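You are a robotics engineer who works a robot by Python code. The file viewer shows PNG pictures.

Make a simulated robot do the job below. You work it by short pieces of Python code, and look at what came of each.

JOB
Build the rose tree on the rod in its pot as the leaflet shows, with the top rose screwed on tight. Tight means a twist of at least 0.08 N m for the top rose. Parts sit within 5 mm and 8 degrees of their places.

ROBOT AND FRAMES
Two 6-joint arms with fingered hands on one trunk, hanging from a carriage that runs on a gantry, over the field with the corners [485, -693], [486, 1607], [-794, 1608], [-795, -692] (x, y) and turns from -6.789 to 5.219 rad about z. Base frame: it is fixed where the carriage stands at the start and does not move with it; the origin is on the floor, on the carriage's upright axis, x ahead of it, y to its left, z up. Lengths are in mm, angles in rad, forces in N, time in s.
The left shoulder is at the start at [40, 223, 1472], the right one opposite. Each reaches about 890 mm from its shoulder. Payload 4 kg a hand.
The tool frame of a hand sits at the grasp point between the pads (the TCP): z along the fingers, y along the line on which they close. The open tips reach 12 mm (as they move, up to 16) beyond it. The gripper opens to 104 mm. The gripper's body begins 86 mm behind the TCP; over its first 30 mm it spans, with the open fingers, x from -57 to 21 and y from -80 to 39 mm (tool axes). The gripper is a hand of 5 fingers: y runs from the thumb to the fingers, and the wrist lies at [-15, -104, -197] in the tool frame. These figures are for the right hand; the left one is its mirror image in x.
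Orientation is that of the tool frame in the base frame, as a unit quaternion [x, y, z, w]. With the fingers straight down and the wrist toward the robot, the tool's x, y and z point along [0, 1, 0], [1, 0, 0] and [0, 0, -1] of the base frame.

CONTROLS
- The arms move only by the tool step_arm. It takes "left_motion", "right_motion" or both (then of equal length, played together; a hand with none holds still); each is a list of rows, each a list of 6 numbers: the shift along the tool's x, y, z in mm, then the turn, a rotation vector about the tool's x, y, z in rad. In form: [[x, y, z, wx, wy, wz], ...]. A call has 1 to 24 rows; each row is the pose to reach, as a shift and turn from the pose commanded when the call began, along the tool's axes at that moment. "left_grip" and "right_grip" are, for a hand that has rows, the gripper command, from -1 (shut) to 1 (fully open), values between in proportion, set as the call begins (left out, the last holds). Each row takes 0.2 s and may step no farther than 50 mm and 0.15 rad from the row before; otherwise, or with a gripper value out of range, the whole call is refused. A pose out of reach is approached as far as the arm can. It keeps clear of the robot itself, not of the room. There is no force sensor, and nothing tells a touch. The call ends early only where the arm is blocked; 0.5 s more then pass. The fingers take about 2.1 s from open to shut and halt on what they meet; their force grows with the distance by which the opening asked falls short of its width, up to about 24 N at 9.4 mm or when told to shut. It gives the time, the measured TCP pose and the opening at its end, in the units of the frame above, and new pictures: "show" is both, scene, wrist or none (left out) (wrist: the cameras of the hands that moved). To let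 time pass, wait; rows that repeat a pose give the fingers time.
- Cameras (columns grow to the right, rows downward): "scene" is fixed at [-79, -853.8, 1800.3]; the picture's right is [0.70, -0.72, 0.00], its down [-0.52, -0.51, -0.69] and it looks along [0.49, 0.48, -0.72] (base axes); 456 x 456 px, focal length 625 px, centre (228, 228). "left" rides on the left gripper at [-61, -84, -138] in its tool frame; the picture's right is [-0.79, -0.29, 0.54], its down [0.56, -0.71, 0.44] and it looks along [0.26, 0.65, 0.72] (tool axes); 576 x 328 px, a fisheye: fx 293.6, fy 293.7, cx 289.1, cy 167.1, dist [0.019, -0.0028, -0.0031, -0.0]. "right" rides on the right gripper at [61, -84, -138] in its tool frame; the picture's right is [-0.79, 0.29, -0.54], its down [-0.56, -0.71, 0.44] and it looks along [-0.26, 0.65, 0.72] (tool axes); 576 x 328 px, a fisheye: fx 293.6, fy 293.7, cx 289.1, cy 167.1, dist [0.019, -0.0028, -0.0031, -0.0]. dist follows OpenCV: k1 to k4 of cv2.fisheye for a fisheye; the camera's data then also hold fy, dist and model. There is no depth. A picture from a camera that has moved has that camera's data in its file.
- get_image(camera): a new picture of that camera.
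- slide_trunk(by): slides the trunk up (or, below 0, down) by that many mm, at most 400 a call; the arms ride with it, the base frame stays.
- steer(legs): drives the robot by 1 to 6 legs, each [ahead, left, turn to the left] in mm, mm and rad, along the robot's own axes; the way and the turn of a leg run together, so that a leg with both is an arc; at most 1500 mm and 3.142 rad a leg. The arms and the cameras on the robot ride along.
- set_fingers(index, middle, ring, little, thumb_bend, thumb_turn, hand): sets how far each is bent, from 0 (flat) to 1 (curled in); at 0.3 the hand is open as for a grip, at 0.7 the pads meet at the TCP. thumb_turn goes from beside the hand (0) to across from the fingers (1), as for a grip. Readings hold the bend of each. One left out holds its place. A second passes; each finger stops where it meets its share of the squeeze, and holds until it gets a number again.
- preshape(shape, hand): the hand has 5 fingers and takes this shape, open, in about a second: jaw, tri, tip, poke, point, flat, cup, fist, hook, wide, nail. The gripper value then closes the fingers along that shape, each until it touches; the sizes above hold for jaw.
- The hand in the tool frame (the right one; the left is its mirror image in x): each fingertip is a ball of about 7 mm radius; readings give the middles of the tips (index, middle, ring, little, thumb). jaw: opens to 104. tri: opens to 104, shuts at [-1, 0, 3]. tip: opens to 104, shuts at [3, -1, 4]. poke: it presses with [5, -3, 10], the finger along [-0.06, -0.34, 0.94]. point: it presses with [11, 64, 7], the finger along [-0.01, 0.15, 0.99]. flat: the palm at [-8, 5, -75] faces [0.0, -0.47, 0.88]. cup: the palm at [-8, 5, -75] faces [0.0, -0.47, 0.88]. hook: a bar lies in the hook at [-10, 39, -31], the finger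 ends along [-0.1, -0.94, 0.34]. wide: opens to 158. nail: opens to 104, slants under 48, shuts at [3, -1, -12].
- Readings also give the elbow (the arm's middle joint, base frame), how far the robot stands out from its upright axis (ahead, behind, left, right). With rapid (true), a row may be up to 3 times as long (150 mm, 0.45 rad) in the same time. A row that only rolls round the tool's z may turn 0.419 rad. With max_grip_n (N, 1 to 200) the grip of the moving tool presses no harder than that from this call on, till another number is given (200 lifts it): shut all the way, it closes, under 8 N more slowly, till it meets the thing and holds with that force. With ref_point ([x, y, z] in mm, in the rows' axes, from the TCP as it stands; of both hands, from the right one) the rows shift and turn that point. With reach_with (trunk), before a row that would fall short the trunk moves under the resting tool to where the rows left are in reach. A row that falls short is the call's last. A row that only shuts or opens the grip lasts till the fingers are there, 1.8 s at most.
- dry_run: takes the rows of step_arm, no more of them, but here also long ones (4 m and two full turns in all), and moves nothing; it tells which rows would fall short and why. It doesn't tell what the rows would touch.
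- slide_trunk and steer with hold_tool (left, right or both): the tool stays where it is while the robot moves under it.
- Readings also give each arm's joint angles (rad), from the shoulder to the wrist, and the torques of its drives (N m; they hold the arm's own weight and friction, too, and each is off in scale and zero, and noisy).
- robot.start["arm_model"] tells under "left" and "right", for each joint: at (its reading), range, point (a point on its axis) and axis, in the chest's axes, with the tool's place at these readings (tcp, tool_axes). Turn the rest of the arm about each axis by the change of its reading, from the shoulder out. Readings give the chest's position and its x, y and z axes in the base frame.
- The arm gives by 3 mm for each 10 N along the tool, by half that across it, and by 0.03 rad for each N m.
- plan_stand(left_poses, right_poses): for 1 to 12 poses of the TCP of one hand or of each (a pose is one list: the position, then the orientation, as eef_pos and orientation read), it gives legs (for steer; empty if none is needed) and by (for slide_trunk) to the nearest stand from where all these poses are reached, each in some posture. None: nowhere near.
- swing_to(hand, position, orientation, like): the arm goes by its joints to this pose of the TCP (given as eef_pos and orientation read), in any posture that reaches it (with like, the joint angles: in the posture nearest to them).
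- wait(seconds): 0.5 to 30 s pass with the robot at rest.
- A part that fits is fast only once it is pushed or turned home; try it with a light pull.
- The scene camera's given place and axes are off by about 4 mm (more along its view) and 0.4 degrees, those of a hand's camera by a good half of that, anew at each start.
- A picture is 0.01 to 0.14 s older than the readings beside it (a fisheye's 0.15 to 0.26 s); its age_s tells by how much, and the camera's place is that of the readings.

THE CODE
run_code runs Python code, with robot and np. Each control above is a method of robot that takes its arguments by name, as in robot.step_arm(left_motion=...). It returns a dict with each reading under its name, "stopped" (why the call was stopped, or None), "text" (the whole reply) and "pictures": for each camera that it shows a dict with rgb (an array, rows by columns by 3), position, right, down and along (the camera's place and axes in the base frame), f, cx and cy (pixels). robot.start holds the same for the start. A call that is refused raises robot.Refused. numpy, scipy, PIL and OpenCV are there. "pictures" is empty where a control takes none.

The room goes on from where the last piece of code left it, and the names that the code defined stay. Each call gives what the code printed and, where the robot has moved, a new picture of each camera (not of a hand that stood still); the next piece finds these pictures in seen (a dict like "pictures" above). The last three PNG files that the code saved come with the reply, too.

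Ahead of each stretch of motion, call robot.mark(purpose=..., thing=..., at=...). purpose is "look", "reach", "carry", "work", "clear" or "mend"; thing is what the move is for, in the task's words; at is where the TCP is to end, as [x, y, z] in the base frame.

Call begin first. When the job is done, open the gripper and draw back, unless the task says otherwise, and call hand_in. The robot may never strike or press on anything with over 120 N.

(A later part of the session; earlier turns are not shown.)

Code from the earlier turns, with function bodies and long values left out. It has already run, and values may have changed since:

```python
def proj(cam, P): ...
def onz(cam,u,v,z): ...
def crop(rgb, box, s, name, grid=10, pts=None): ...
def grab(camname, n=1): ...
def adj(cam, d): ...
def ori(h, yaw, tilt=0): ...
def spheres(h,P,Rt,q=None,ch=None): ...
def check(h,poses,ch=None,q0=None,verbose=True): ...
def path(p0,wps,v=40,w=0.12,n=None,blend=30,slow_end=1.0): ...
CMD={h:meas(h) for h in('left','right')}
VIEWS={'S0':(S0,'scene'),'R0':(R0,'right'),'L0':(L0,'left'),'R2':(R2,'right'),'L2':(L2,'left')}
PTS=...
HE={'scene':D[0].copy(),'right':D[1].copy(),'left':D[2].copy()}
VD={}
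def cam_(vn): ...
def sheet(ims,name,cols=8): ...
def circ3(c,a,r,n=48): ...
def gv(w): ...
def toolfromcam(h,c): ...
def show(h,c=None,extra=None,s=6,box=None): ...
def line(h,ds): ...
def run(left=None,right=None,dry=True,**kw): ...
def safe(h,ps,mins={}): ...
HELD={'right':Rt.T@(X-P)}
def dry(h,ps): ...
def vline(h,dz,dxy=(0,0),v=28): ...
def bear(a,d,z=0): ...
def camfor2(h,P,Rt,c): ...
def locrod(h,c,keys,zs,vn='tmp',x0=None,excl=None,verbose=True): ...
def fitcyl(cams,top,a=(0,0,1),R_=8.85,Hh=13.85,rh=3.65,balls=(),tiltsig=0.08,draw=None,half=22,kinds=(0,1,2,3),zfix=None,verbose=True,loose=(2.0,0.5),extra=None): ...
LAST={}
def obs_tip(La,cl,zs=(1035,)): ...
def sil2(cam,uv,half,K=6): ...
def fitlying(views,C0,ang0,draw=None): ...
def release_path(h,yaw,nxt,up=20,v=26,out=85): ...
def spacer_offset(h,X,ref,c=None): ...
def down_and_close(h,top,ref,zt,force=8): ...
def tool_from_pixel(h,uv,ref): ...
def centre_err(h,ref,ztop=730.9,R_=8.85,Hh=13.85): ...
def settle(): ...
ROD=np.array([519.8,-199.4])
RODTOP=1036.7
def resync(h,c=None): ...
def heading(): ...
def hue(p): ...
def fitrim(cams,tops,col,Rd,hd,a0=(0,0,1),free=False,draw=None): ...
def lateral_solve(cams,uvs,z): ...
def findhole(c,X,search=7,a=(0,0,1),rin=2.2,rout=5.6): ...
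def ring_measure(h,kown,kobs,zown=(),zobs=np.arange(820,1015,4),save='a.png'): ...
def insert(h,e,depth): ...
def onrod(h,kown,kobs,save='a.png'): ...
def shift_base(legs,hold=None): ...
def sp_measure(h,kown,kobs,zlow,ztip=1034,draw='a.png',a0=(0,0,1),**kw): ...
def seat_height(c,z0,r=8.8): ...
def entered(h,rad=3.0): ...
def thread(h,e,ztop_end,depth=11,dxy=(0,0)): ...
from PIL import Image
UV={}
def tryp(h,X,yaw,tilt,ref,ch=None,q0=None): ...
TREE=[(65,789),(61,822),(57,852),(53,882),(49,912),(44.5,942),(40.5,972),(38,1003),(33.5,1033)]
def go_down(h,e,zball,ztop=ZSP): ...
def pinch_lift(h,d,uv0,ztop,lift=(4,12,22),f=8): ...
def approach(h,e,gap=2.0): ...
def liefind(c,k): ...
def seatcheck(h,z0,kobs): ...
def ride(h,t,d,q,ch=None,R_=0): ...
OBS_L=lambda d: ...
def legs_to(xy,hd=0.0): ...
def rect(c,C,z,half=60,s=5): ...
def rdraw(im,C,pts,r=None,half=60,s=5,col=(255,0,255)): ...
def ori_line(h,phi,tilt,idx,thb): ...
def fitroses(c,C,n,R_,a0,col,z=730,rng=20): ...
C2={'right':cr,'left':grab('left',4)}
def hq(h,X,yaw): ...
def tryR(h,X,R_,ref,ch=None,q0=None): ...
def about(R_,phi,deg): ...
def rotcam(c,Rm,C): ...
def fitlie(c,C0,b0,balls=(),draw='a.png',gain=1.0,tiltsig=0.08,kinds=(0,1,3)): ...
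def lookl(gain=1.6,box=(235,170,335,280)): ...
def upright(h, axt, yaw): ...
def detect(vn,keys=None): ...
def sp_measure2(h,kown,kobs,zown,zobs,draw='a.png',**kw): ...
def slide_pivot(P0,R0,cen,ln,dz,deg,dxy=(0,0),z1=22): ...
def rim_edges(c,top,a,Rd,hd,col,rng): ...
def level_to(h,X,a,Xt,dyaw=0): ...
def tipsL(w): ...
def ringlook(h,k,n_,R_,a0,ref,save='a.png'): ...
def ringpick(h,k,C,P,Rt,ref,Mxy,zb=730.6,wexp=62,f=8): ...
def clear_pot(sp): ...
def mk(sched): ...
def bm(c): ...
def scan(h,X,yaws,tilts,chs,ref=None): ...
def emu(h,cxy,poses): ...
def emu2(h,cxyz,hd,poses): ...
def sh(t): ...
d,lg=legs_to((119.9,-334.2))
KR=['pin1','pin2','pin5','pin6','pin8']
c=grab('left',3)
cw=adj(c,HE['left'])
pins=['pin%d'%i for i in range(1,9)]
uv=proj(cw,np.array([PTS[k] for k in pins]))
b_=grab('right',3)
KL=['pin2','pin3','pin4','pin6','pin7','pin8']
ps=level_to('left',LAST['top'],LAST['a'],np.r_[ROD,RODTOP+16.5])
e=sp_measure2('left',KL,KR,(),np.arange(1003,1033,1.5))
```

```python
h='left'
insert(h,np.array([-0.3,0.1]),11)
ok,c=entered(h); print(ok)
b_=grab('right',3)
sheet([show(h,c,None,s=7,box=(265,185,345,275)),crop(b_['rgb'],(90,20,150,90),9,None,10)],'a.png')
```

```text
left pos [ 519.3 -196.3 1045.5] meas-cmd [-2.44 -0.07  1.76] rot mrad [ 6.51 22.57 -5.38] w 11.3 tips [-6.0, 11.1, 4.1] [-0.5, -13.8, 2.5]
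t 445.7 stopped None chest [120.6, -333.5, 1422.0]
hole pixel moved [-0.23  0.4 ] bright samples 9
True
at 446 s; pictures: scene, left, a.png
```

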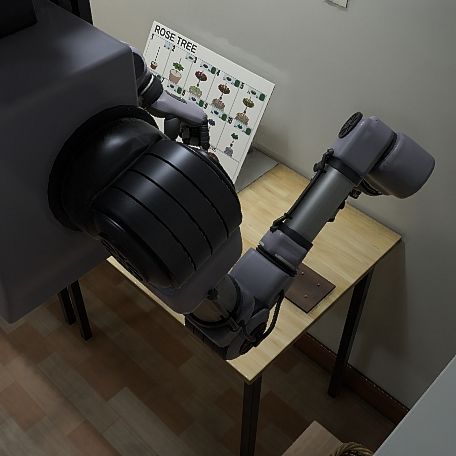

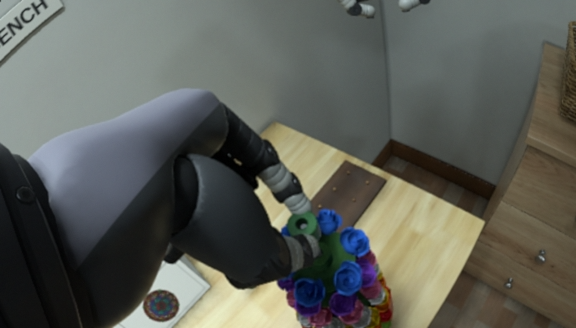

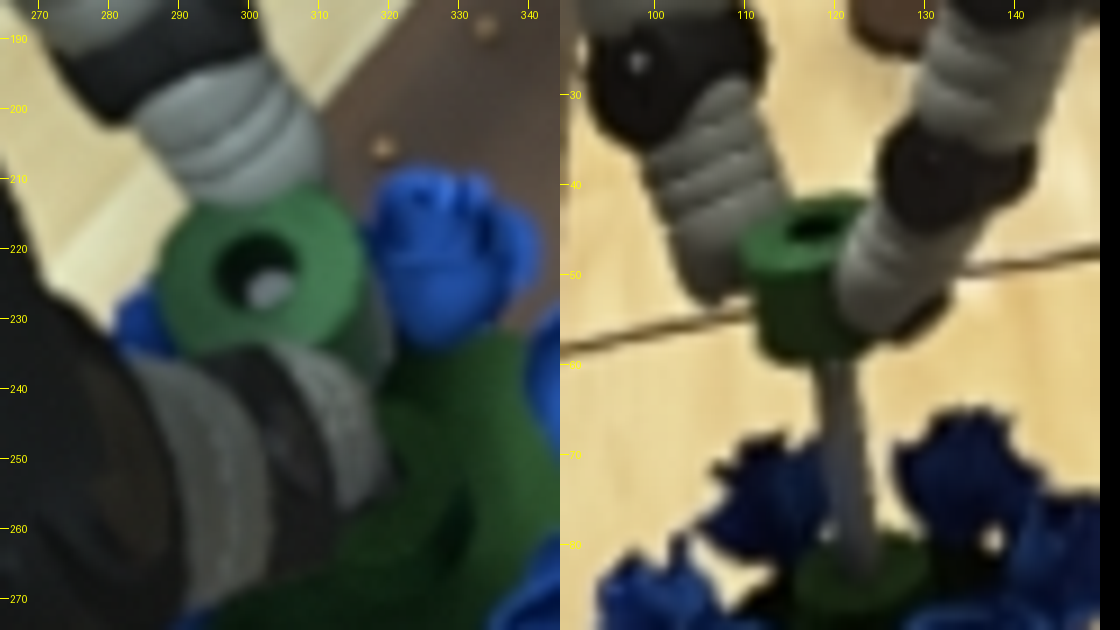

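```python
h='left'
ps=vline(h,-28.5,(0.6,0),v=20); safe(h,ps,dict(rod=5))
r=run(left=ps)
robot.mark(purpose='clear',thing='spacer',at=(CMD[h][0]+[0,0,38]).round(1).tolist())
r=run(left=line(h,[[0,0,0]]),left_grip=gv(28))
r=run(left=line(h,[[0,0,8],[0,0,24],[0,0,38]])); settle()
b_=grab('right',4); co=locrod('right',b_,KR,np.arange(1015,1033,1.5),'obs'); print(seat_height(co,1007.5))
u=proj(co,np.r_[ROD,1007.5]); sheet([crop(b_['rgb'],(u[0]-40,u[1]-45,u[0]+40,u[1]+45),7,None,10,proj(co,circ3(np.r_[ROD,1007.5],[0,0,1],9,24))-.5)],'a.png')
idx,thb=tipsL(42); MID=(idx+thb)/2; RP=ori_line(h,3.5,25,idx,thb); TE=PTS['teal']; M=TE[:2]+bear(93.5,9.4)[:2]
tg=(np.r_[M,775]-RP@MID,RP); STACK=TREE[:8]+[(9,1008)]
ps=path(CMD[h],[(CMD[h][0]+[-12,50,4],CMD[h][1]),(np.r_[M+[0,5],980]-RP@MID,ori(h,-10,22)),(np.r_[M,830]-RP@MID,RP),tg],v=38,blend=14)
check(h,ps+[(tg[0]-[0,0,45],RP)]); print(dry(h,ps+[(tg[0]-[0,0,45],RP)]), [round(clear_pot(spheres(h,*p)).min()) for p in ps])
```

```text
left n 2 ikerr 0.0 margin 0.28 dq 0.07 {'rod': 16, 'stack': 24, 'table': 309, 'leaflet': 325, 'wall': 358} q [-0.05 -0.09  2.2   0.5  -1.64 -0.28]
left pos [ 521.4 -195.4 1016.4] meas-cmd [-0.94  0.83  1.16] rot mrad [ 7.54 21.32 -2.48] w 11.3 tips [-6.0, 11.1, 4.1] [-0.5, -13.8, 2.5]
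t 447.4 stopped None chest [120.6, -333.5, 1422.0]
left pos [ 521.4 -195.4 1016.6] meas-cmd [-0.94  0.83  1.36] rot mrad [ 7.54 21.32 -2.48] w 30.6 tips [-7.0, 20.2, 4.4] [0.3, -22.0, 2.9]
t 449.0 stopped None chest [120.6, -333.5, 1422.0]
left pos [ 521.9 -196.9 1053.9] meas-cmd [-0.44 -0.67  0.66] rot mrad [ 8.72 19.34 -3.26] w 30.6 tips [-7.0, 20.2, 4.4] [0.3, -22.0, 2.9]
t 450.1 stopped None chest [120.6, -333.6, 1422.0]
loc right [ 0.07  0.63 -0.21 -1.38 -0.01 -0.66] {'pin1': 0.15, 'pin2': 0.13, 'pin5': 0.21, 'pin6': 0.38, 'pin8': 0.23} rod [(1015, 0.0), (1016, 0.0), (1018, -0.2), (1019, -0.1), (1021, -0.1), (1022, -0.0), (1024, 0.1), (1025, 0.2), (1027, 0.2), (1028, -0.1), (1030, -0.1), (1031, 0.0)] 12
(np.float32(43.413227), np.float64(1007.0))
left n 13 ikerr 0.0 margin 0.18 dq 0.23 {'rod': 41, 'stack': 58, 'table': 25, 'leaflet': 242, 'wall': 363} q [-0.28  0.17  1.43  0.68 -0.51 -0.04]
every row is in reach [65, 72, 58, 62, 83, 94, 92, 89, 86, 82, 80, 77]
at 451 s; pictures: scene, left, a.png
```

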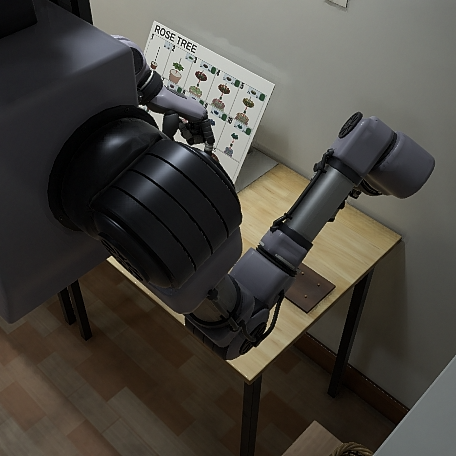

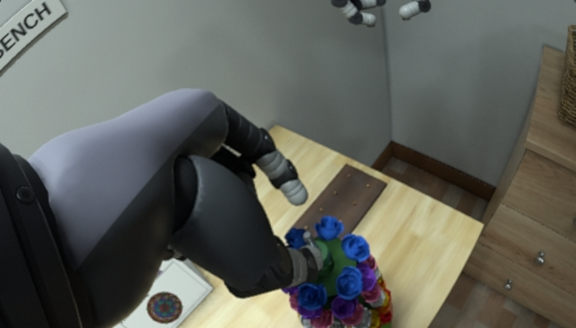

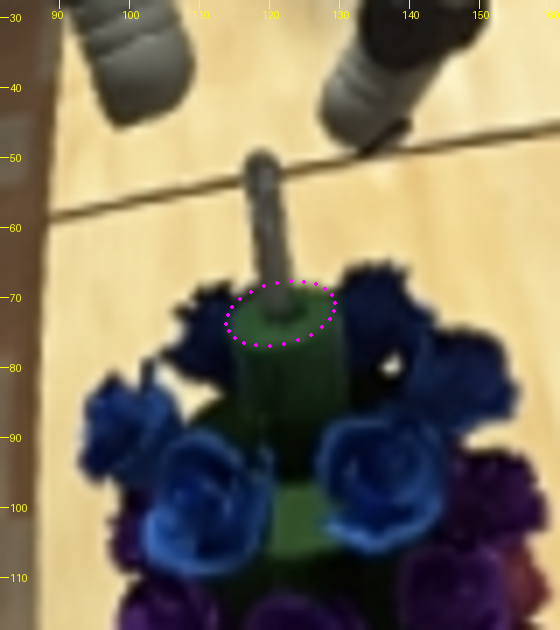

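```python
PTS['hub']=np.r_[ROD,1007.4]
robot.mark(purpose='reach',thing='teal rose ring',at=(tg[0]-[0,0,44]).round(1).tolist())
r=run(left=ps,left_grip=gv(59)); settle()
c,C,P,Rt=ringlook('left','teal',5,24.2,-14.5,MID)
```

```text
left pos [462.7 -56.  777.7] meas-cmd [-4.35  2.14  1.03] rot mrad [ 4.76 19.17 -8.33] w 57.1 tips [-9.0, 36.4, 4.2] [-0.6, -37.3, 3.0]
t 453.3 stopped None chest [120.7, -333.6, 1422.0]
teal [325.48 241.99] [467.14 -73.47 733.5 ] mid [462.3  -61.89 777.64] 57.1 [[-9.0, 36.4, 4.2], [-0.6, -37.3, 3.0]]
at 454 s; pictures: scene, left, a.png
```

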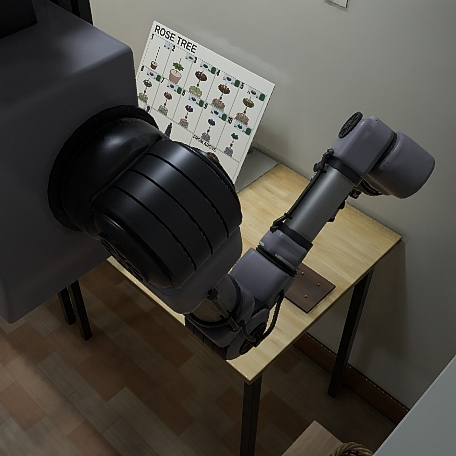

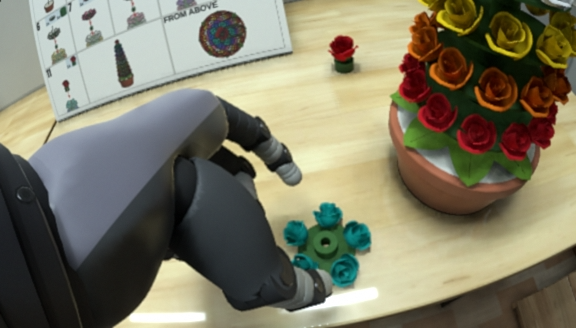

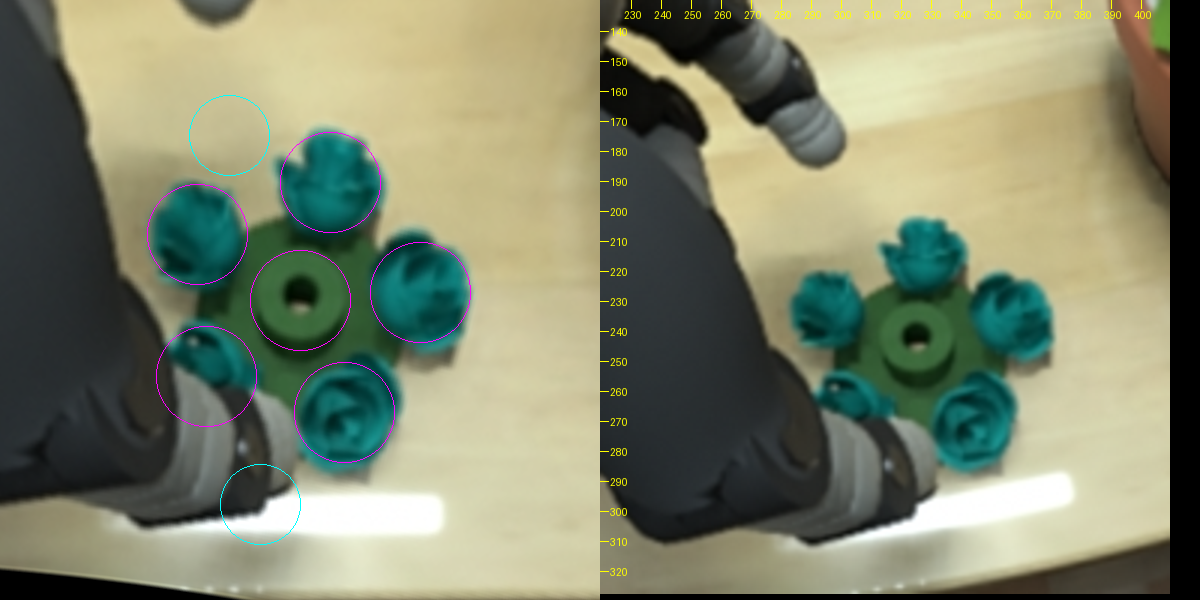

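```python
VIEWS['L34']=(c,'left'); VD['L34']=np.zeros(6)
M=C[:2]+bear(93.5,9.2)[:2]
ringpick('left','teal',C,P,Rt,MID,M,wexp=42)
```

```text
d [  4.28  -2.39 -47.04]
left pos [466.3 -58.3 732.1] meas-cmd [-5.02  2.23  2.47] rot mrad [ 5.04 16.42 -7.72] w 57.1 tips [-9.0, 36.4, 4.2] [-0.6, -37.3, 3.0]
t 454.9 stopped None chest [120.7, -333.5, 1422.1]
left pos [465.3 -56.1 733.1] meas-cmd [-6.02  4.43  3.47] rot mrad [ 6.86 14.88 -8.93] w 42.3 tips [-8.1, 27.0, 4.1] [-0.1, -30.9, 2.7]
t 456.0 stopped None chest [120.6, -333.5, 1422.0]
closed 37.4 [316.2  214.65] [-13.02   1.02   5.  ] mid [464.87 -62.19 731.07]
left pos [467.  -58.1 768.6] meas-cmd [-4.32  2.43  4.97] rot mrad [ 6.56 15.19 -7.42] w 38.3 tips [-7.7, 25.0, 4.2] [1.1, -28.3, 3.3]
t 458.3 stopped None chest [120.7, -333.5, 1422.0]
lifted 38.3 (array([316.32, 214.79]), np.float64(3.5616431864601665))
at 459 s; pictures: scene, left, a.png
```

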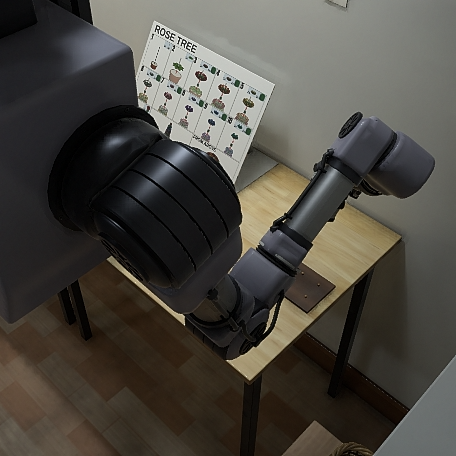

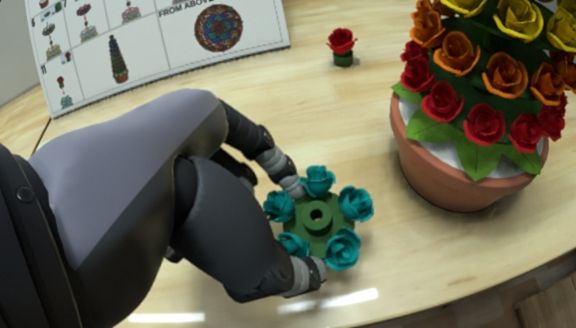

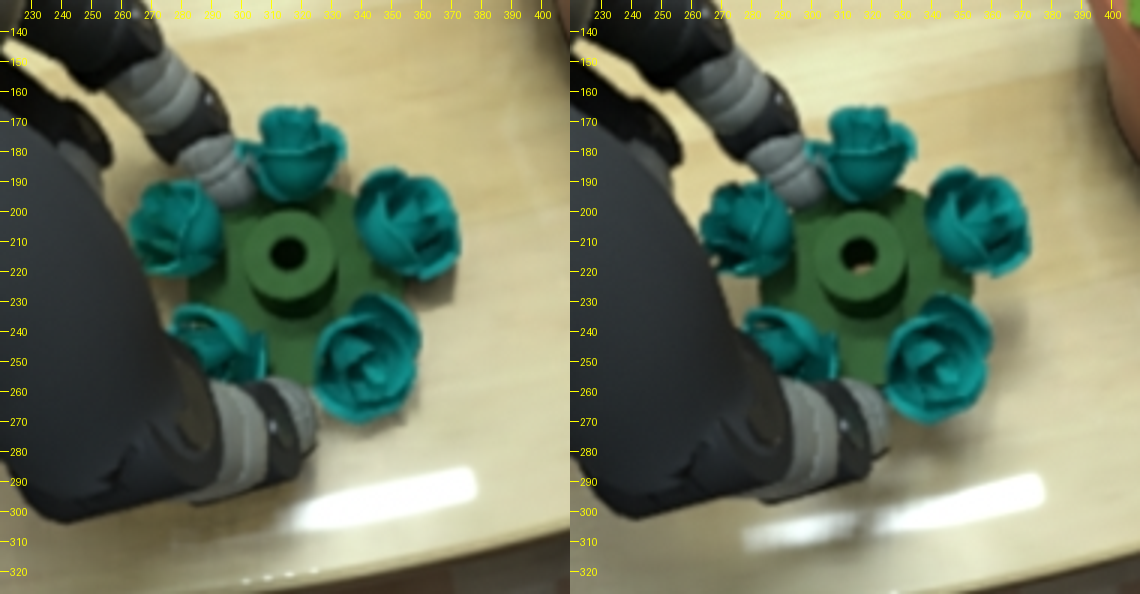

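```python
h='left'
c=grab(h,6); VIEWS['L35']=(c,'left'); VD['L35']=np.zeros(6)
c1=C2['left']; P1,R1=toolfromcam('left',c1); cc1=camfor2('left',P1,R1,c1); X1=onz(cc1,*UV['left'],733.5)
print(fitrim([cc1],[X1],'teal',22,14.8)); print(fitrim([cc1],[X1],'teal',22,14.8,free=True))
P,Rt=CMD[h]; X=P+Rt@HELD[h]; u=(X[:2]-ROD)/np.linalg.norm(X[:2]-ROD)
ps=path(CMD[h],[(P+[0,0,40],Rt),hq(h,np.r_[ROD+u*112+[15,5],1035],-24),hq(h,np.r_[ROD+u*55,1075],-30),hq(h,np.r_[ROD,1074],-30),hq(h,np.r_[ROD,1068],-30)],v=36,blend=16)
safe(h,ps); print(len(ps),[ (round(np.linalg.norm((p+R_@HELD[h])[:2]-ROD)),round((p+R_@HELD[h])[2])) for p,R_ in ps])
robot.mark(purpose='carry',thing='teal rose ring',at=ps[-1][0].round(1).tolist())
r=run(left=ps); settle()
e=ring_measure('left',['pin3','pin4','pin8'],KR,zobs=np.arange(1012,1034,1.5)); print(e)
a,Rd,hd=fitrim([LAST['cw'],LAST['co']],[LAST['X']]*2,'teal',22,14.8,draw='b.png')
```

```text
teal tilt deg [-5.34  1.65] Rd 22.44 hd 14.71 n [23] med 1.17
(array([-0.09,  0.03,  1.  ]), np.float64(22.442213924796786), np.float64(14.711187624723374))
teal tilt deg [-0.  0.] Rd 21.85 hd 10.02 n [21] med 1.34
(array([-0.,  0.,  1.]), np.float64(21.853907496109358), np.float64(10.0233685214154))
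left n 13 ikerr 0.0 margin 0.17 dq 0.21 {'rod': 55, 'stack': 72, 'table': 74, 'leaflet': 250, 'wall': 347} q [ 0.08  0.03  2.25  0.67 -1.83 -0.03]
13 [(133, 782), (132, 817), (128, 852), (125, 887), (122, 921), (119, 956), (116, 991), (113, 1026), (92, 1049), (64, 1069), (31, 1075), (7, 1074), (0, 1068)]
left pos [ 526.  -186.8 1068.8] meas-cmd [0.15 0.02 1.67] rot mrad [ 9.37 15.37 -2.9 ] w 37.0 tips [-8.1, 23.5, 3.6] [0.5, -26.9, 3.3]
t 461.8 stopped None chest [120.6, -333.4, 1422.1]
VD [ 0.71 -0.57 -0.09  5.03  2.44 -0.43] [ 0.09  0.62 -0.25 -1.36 -0.01 -0.64] u [315.09 213.5 ] [116.89  20.37]
tri [-0.05 -0.4  34.72] [array([-1.6, -1. ]), array([-1. ,  0.5])] lateral [ 1.   -2.45]
[ 0.73 -1.94 34.72]
teal tilt deg [1.4  5.93] Rd 22.15 hd 15.20 n [25, 49] med 0.93
at 462 s; pictures: scene, left, a.png, b.png
```

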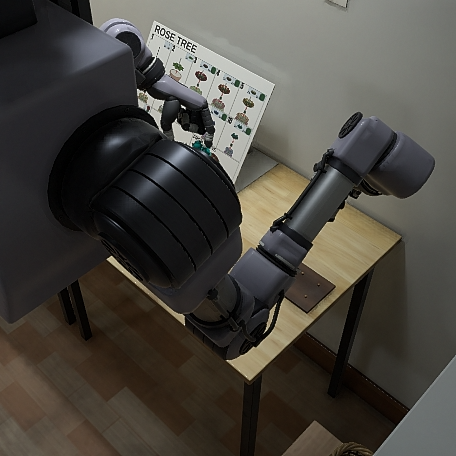

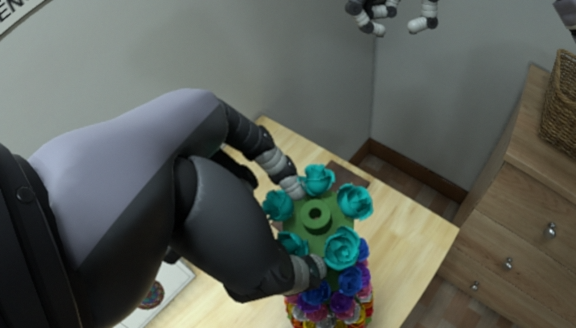

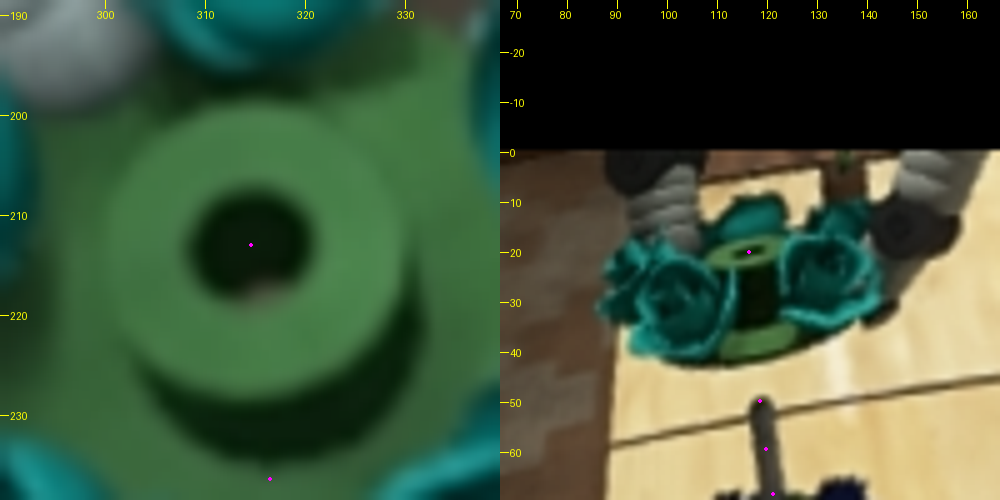

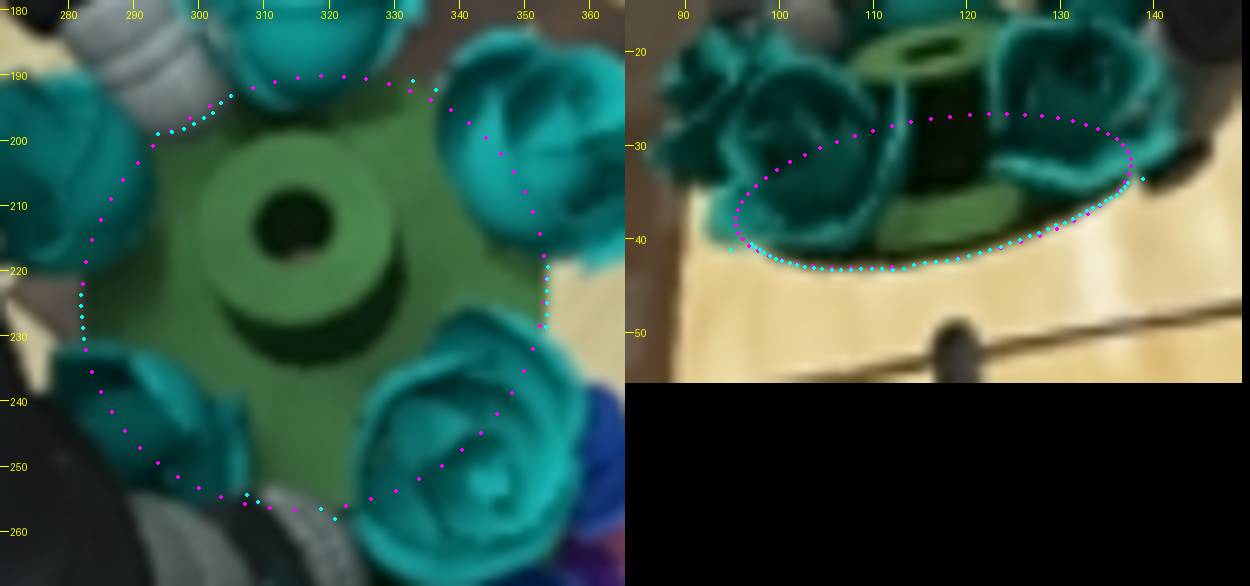

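```python
e=ring_measure('left',[],KR,zobs=np.arange(1012,1034,1.5)); print(e)
a,Rd,hd=fitrim([LAST['cw'],LAST['co']],[LAST['X']]*2,'teal',22.2,14.8)
a2,_,_=fitrim([LAST['co']],[LAST['X']],'teal',22.2,14.8)
a3,_,_=fitrim([LAST['cw']],[LAST['X']],'teal',22.2,14.8)
top,a4=fitcyl([LAST['cw']],LAST['X'],a,R_=8.85,Hh=13.0,zfix=LAST['X'][2],draw='b.png')
```

```text
VD [0. 0. 0. 0. 0. 0.] [ 0.08  0.62 -0.25 -1.36 -0.03 -0.67] u [315.1  213.51] [116.89  20.38]
tri [-0.    1.26 34.02] [array([-1.4, -0.9]), array([-0.9,  0.5])] lateral [ 0.94 -0.57]
[ 0.7  -0.11 34.02]
teal tilt deg [1.21 5.69] Rd 22.21 hd 15.29 n [25, 49] med 0.88
teal tilt deg [-0.5   4.36] Rd 22.29 hd 14.95 n [47] med 0.31
teal tilt deg [2.5 5.4] Rd 22.22 hd 14.72 n [27] med 0.63
cyl top [ 519.83 -199.15 1070.72] tilt deg [-1.85  7.41] nuis [-0.   -3.09] n [44] med 0.16
at 462 s; pictures: a.png, b.png
```

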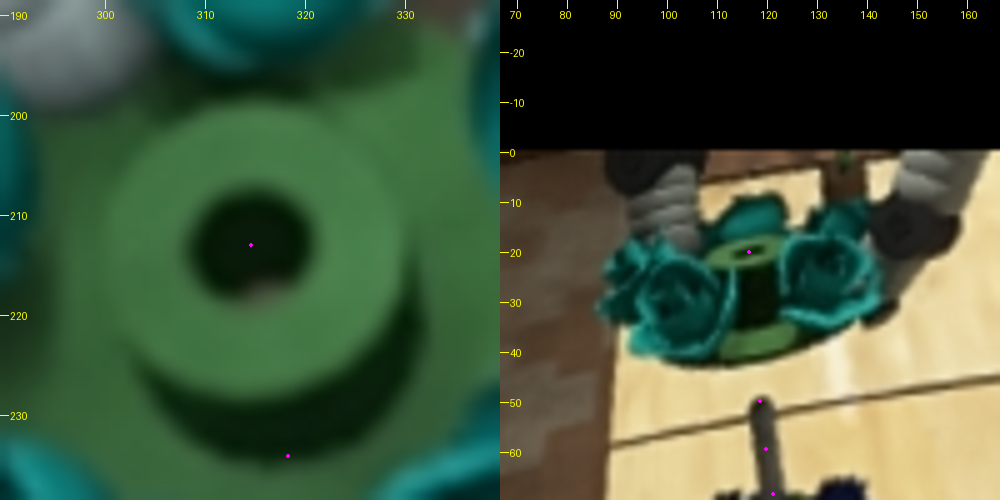

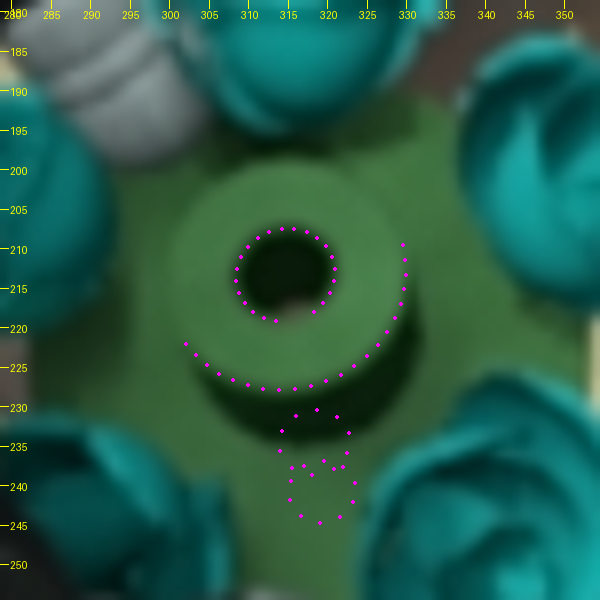

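```python
a=np.array([np.tan(np.radians(0.5)),np.tan(np.radians(5.3)),1]); a/=np.linalg.norm(a)
X=np.r_[ROD,RODTOP]+np.array([0.4,0.6,34.0])
ps=level_to(h,X,a,np.r_[ROD,RODTOP+19.3]); safe(h,ps,dict(rod=5))
r=run(left=ps); settle()
e=ring_measure('left',[],KR,zobs=np.arange(1012,1027,1.2)); print(e)
a,Rd,hd=fitrim([LAST['cw'],LAST['co']],[LAST['X']]*2,'teal',22.2,14.8,draw='b.png')
a2,_,_=fitrim([LAST['co']],[LAST['X']],'teal',22.2,14.8)
cw,co=LAST['cw'],LAST['co']; Xn=np.r_[ROD,LAST['X'][2]]
print('own at z',[ (z,(onz(cw,*LAST['u1'],RODTOP+z)[:2]-ROD).round(2).tolist()) for z in(19,20,21)], proj(co,Xn))
pts=proj(co,np.r_[circ3(Xn,[0,0,1],8.9,24),circ3(Xn,[0,0,1],3.65,12),[np.r_[ROD,z] for z in np.arange(1030,1005,-6)]])
sheet([crop(co['rgb'],(100,20,135,75),14,None,10,pts-.5),crop(co['rgb'],(100,20,135,75),14,None,10)],'c.png')
```

```text
left n 3 ikerr 0.0 margin 0.12 dq 0.12 {'rod': 42, 'stack': 65, 'table': 314, 'leaflet': 332, 'wall': 348} q [ 0.08 -0.09  2.22  0.47 -1.88 -0.16]
left pos [ 525.3 -186.8 1055.1] meas-cmd [-0.18  0.28  1.49] rot mrad [11.17 22.78 -6.64] w 37.0 tips [-8.1, 23.5, 3.6] [0.5, -26.9, 3.3]
t 463.1 stopped None chest [120.7, -333.6, 1422.0]
VD [0. 0. 0. 0. 0. 0.] [ 0.06  0.7  -0.22 -1.32  0.04 -0.9 ] u [315.07 213.55] [117.48  33.2 ]
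tri [-0.14  0.09 20.14] [array([-0.7, -0.4]), array([-0.4,  0.2])] lateral [ 0.3  -0.56]
[ 0.19 -0.4  20.14]
teal tilt deg [0.32 0.53] Rd 22.41 hd 15.36 n [23, 34] med 0.77
teal tilt deg [-1.9  -2.39] Rd 22.36 hd 14.90 n [34] med 0.50
own at z [(19, [-0.18, -0.24]), (20, [-0.56, 0.01]), (21, [-0.94, 0.27])] [117.23  33.44]
at 464 s; pictures: scene, left, a.png, b.png, c.png
```

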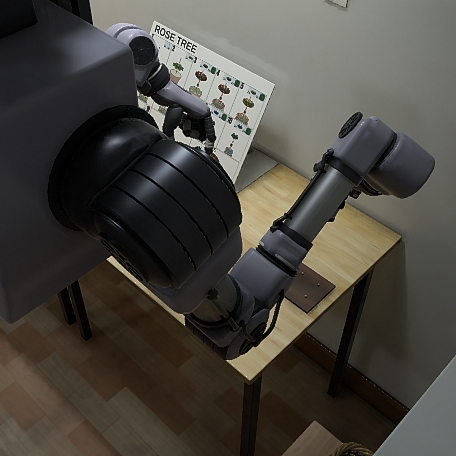

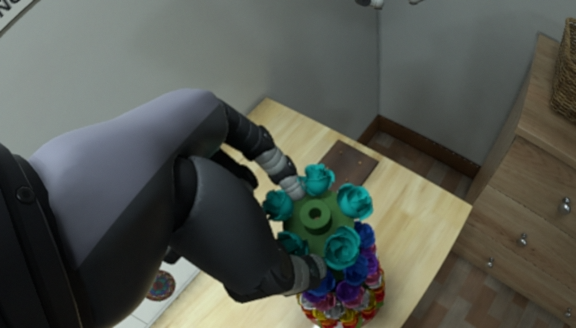

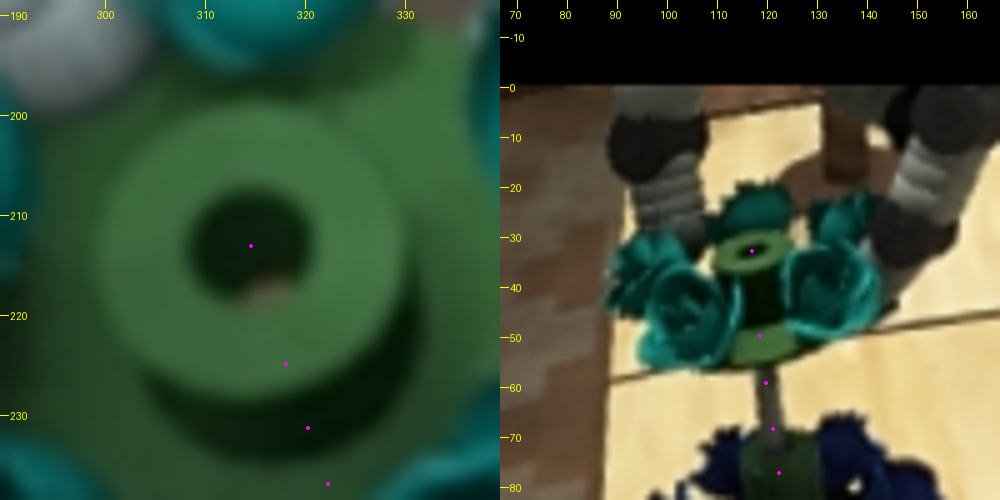

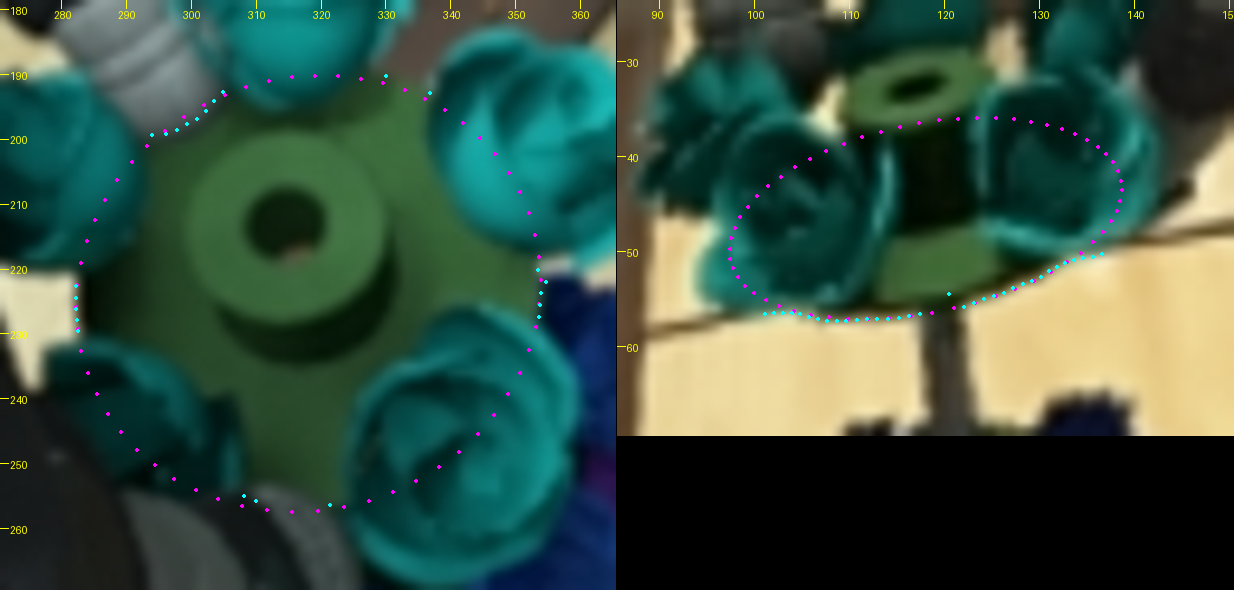

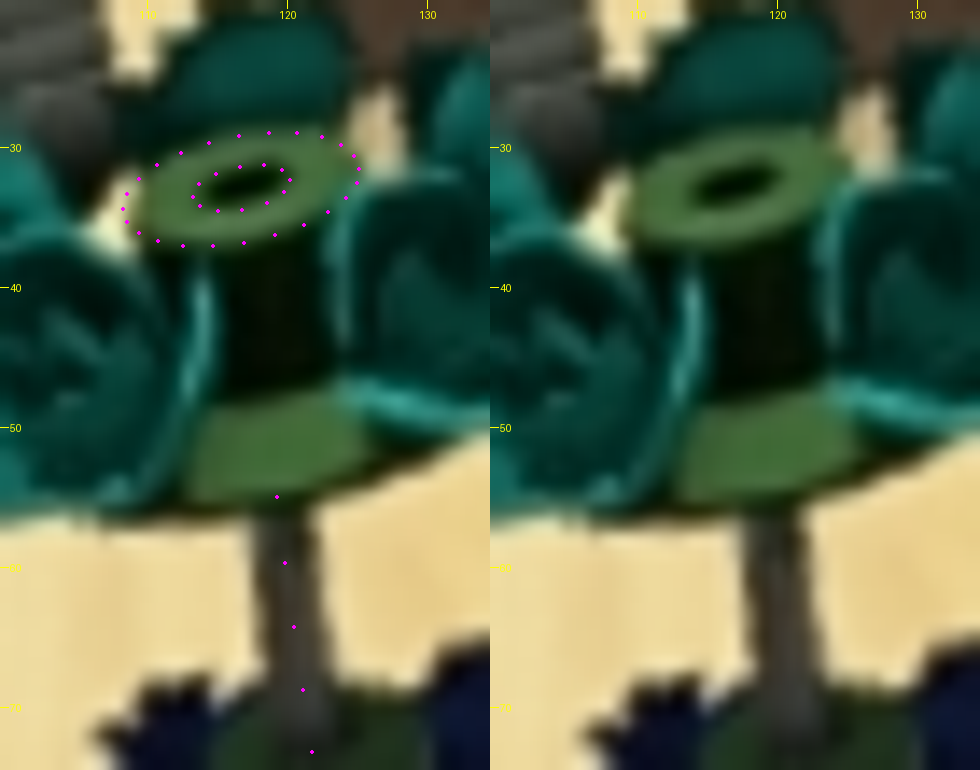

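```python
robot.mark(purpose='carry',thing='teal rose ring',at=(CMD[h][0]+[0,0,-31]).round(1).tolist())
insert(h,np.array([-0.1,0.0]),13)
ok,c=entered(h); print(ok)
b_=grab('right',3)
sheet([show(h,c,None,s=5,box=(255,155,380,290)),crop(b_['rgb'],(80,10,160,100),7.5,None,10)],'a.png')
```

```text
left pos [ 524.  -186.6 1042.9] meas-cmd [-1.58  0.48  2.29] rot mrad [ 9.24 21.32 -9.  ] w 37.2 tips [-8.1, 23.5, 3.6] [0.5, -26.9, 3.3]
t 464.8 stopped None chest [120.6, -333.5, 1422.0]
hole pixel moved [1.19 2.22] bright samples 6
True
at 465 s; pictures: scene, left, a.png
```

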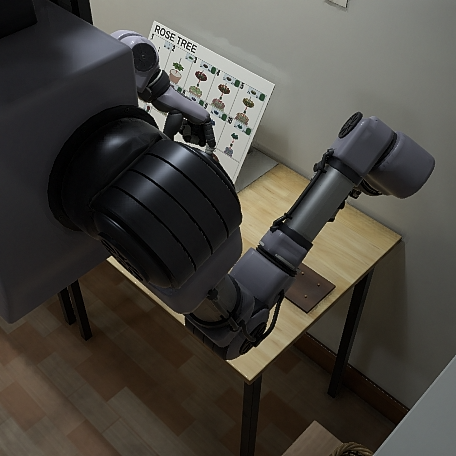

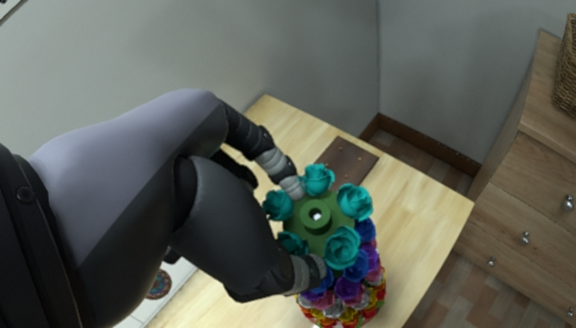

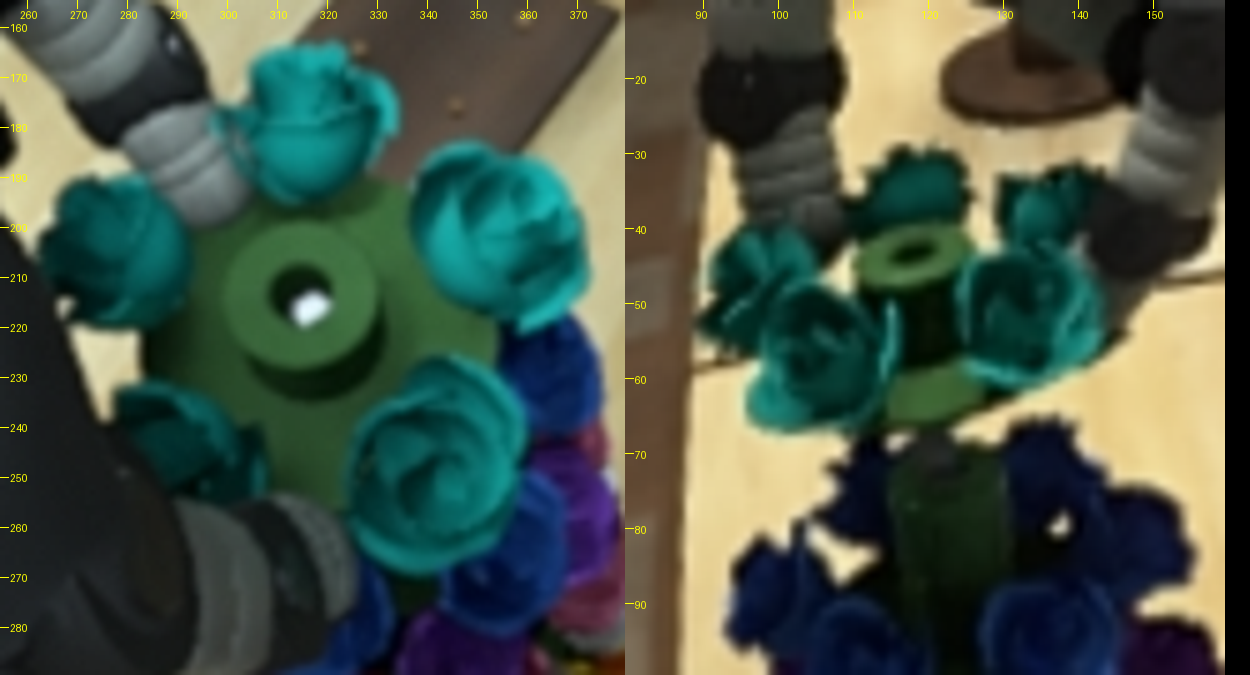

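```python
ps=vline(h,-19,(0.7,0),v=16); safe(h,ps,dict(rod=5))
r=run(left=ps)
robot.mark(purpose='clear',thing='teal rose ring',at=(CMD[h][0]+[0,0,36]).round(1).tolist())
r=run(left=line(h,[[0,0,0]]),left_grip=gv(55))
r=run(left=line(h,[[0,0,8],[0,0,24],[0,0,36]])); settle()
b_=grab('right',6); co=locrod('right',b_,KR,np.arange(1028,1034,1.0),'obs'); print(seat_height(co,1023.5))
u=proj(co,np.r_[ROD,1023.5]); c=grab(h,6); cw=locrod(h,c,['pin3','pin4','pin8'],(),'own'); print(seat_height(cw,1023.5)); u1=proj(cw,np.r_[ROD,1023.5])
VIEWS['R36']=(b_,'right'); VD['R36']=VD['obs'].copy(); VIEWS['L36']=(c,'left'); VD['L36']=VD['own'].copy()
sheet([crop(b_['rgb'],(u[0]-35,u[1]-35,u[0]+35,u[1]+40),8,None,10,proj(co,circ3(np.r_[ROD,1023.5],[0,0,1],9,24))-.5),crop(c['rgb'],(u1[0]-55,u1[1]-60,u1[0]+55,u1[1]+55),5.5,None,10,proj(cw,circ3(np.r_[ROD,1023.5],[0,0,1],9,24))-.5)],'a.png')
ims=[]
for vn in ['R30','R31','R32','L30','L33','L35','L34','R36']:
    cc=cam_(vn); X=np.array([688,-139,737.]); u=proj(cc,X); dist=np.linalg.norm(cc['position']-X); hf=int(38*293/dist); print(vn,u,dist,np.degrees(np.arcsin((cc['position'][2]-737)/dist)))
    ims.append(crop(cc['rgb'],(u[0]-hf,u[1]-hf,round(u[0]-hf)+2*hf,round(u[1]-hf)+2*hf),200/hf,None,10))
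W=Image.new('RGB',(1600,800))
for i,im in enumerate(ims): W.paste(im,(400*(i%4),400*(i//4)))
W.save('b.png')
```

```text
left n 2 ikerr 0.0 margin 0.19 dq 0.06 {'rod': 23, 'stack': 33, 'table': 312, 'leaflet': 315, 'wall': 347} q [ 0.04 -0.08  2.16  0.47 -1.79 -0.21]
left pos [ 524.7 -187.1 1022.8] meas-cmd [-1.58 -0.02  1.19] rot mrad [10.94 22.32 -9.33] w 37.2 tips [-8.1, 23.5, 3.6] [0.5, -26.9, 3.3]
t 466.1 stopped None chest [120.6, -333.5, 1422.0]
left pos [ 525.  -186.9 1022.8] meas-cmd [-1.28  0.18  1.19] rot mrad [10.94 22.32 -9.33] w 55.7 tips [-8.7, 33.6, 3.4] [0.7, -36.4, 3.2]
t 467.7 stopped None chest [120.6, -333.5, 1422.0]
left pos [ 526.5 -187.6 1058.1] meas-cmd [ 0.22 -0.52  0.49] rot mrad [10.24 19.63 -8.89] w 55.7 tips [-8.7, 33.6, 3.4] [0.7, -36.4, 3.2]
t 468.7 stopped None chest [120.8, -333.5, 1422.0]
loc right [ 0.21  0.49 -0.01 -1.78 -0.16 -0.02] {'pin1': 0.28, 'pin2': 0.19, 'pin5': 0.18, 'pin6': 0.29, 'pin8': 0.25} rod [(1028, -0.2), (1029, -0.1), (1030, -0.1), (1031, 0.0), (1032, 0.0), (1033, 0.2)] 6
(np.float32(63.069733), np.float64(1023.75))
loc left [-0.32  0.41  0.01 -1.09 -0.85  0.15] {'pin3': 0.24, 'pin4': 0.04, 'pin8': 0.08} rod [] 0
(np.float32(57.884533), np.float64(1020.5))
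R30 [181.57 174.58] 301.4638878515186 54.507701118617206
R31 [179.8 115. ] 237.16434253644755 43.03373874788407
R32 [179.61  99.53] 227.7805758131661 40.20868891186485
L30 [442.07 176.57] 573.0207666579664 53.04657550222898
L33 [351.13 105.71] 274.95448090978783 41.38034549787462
L35 [343.06  48.7 ] 354.75144466462217 30.954030242145052
L34 [343.19  55.74] 365.122854041568 32.25553237511097
R36 [224.36 154.23] 604.1414544392434 50.164406482585854
at 469 s; pictures: scene, left, a.png, b.png
```

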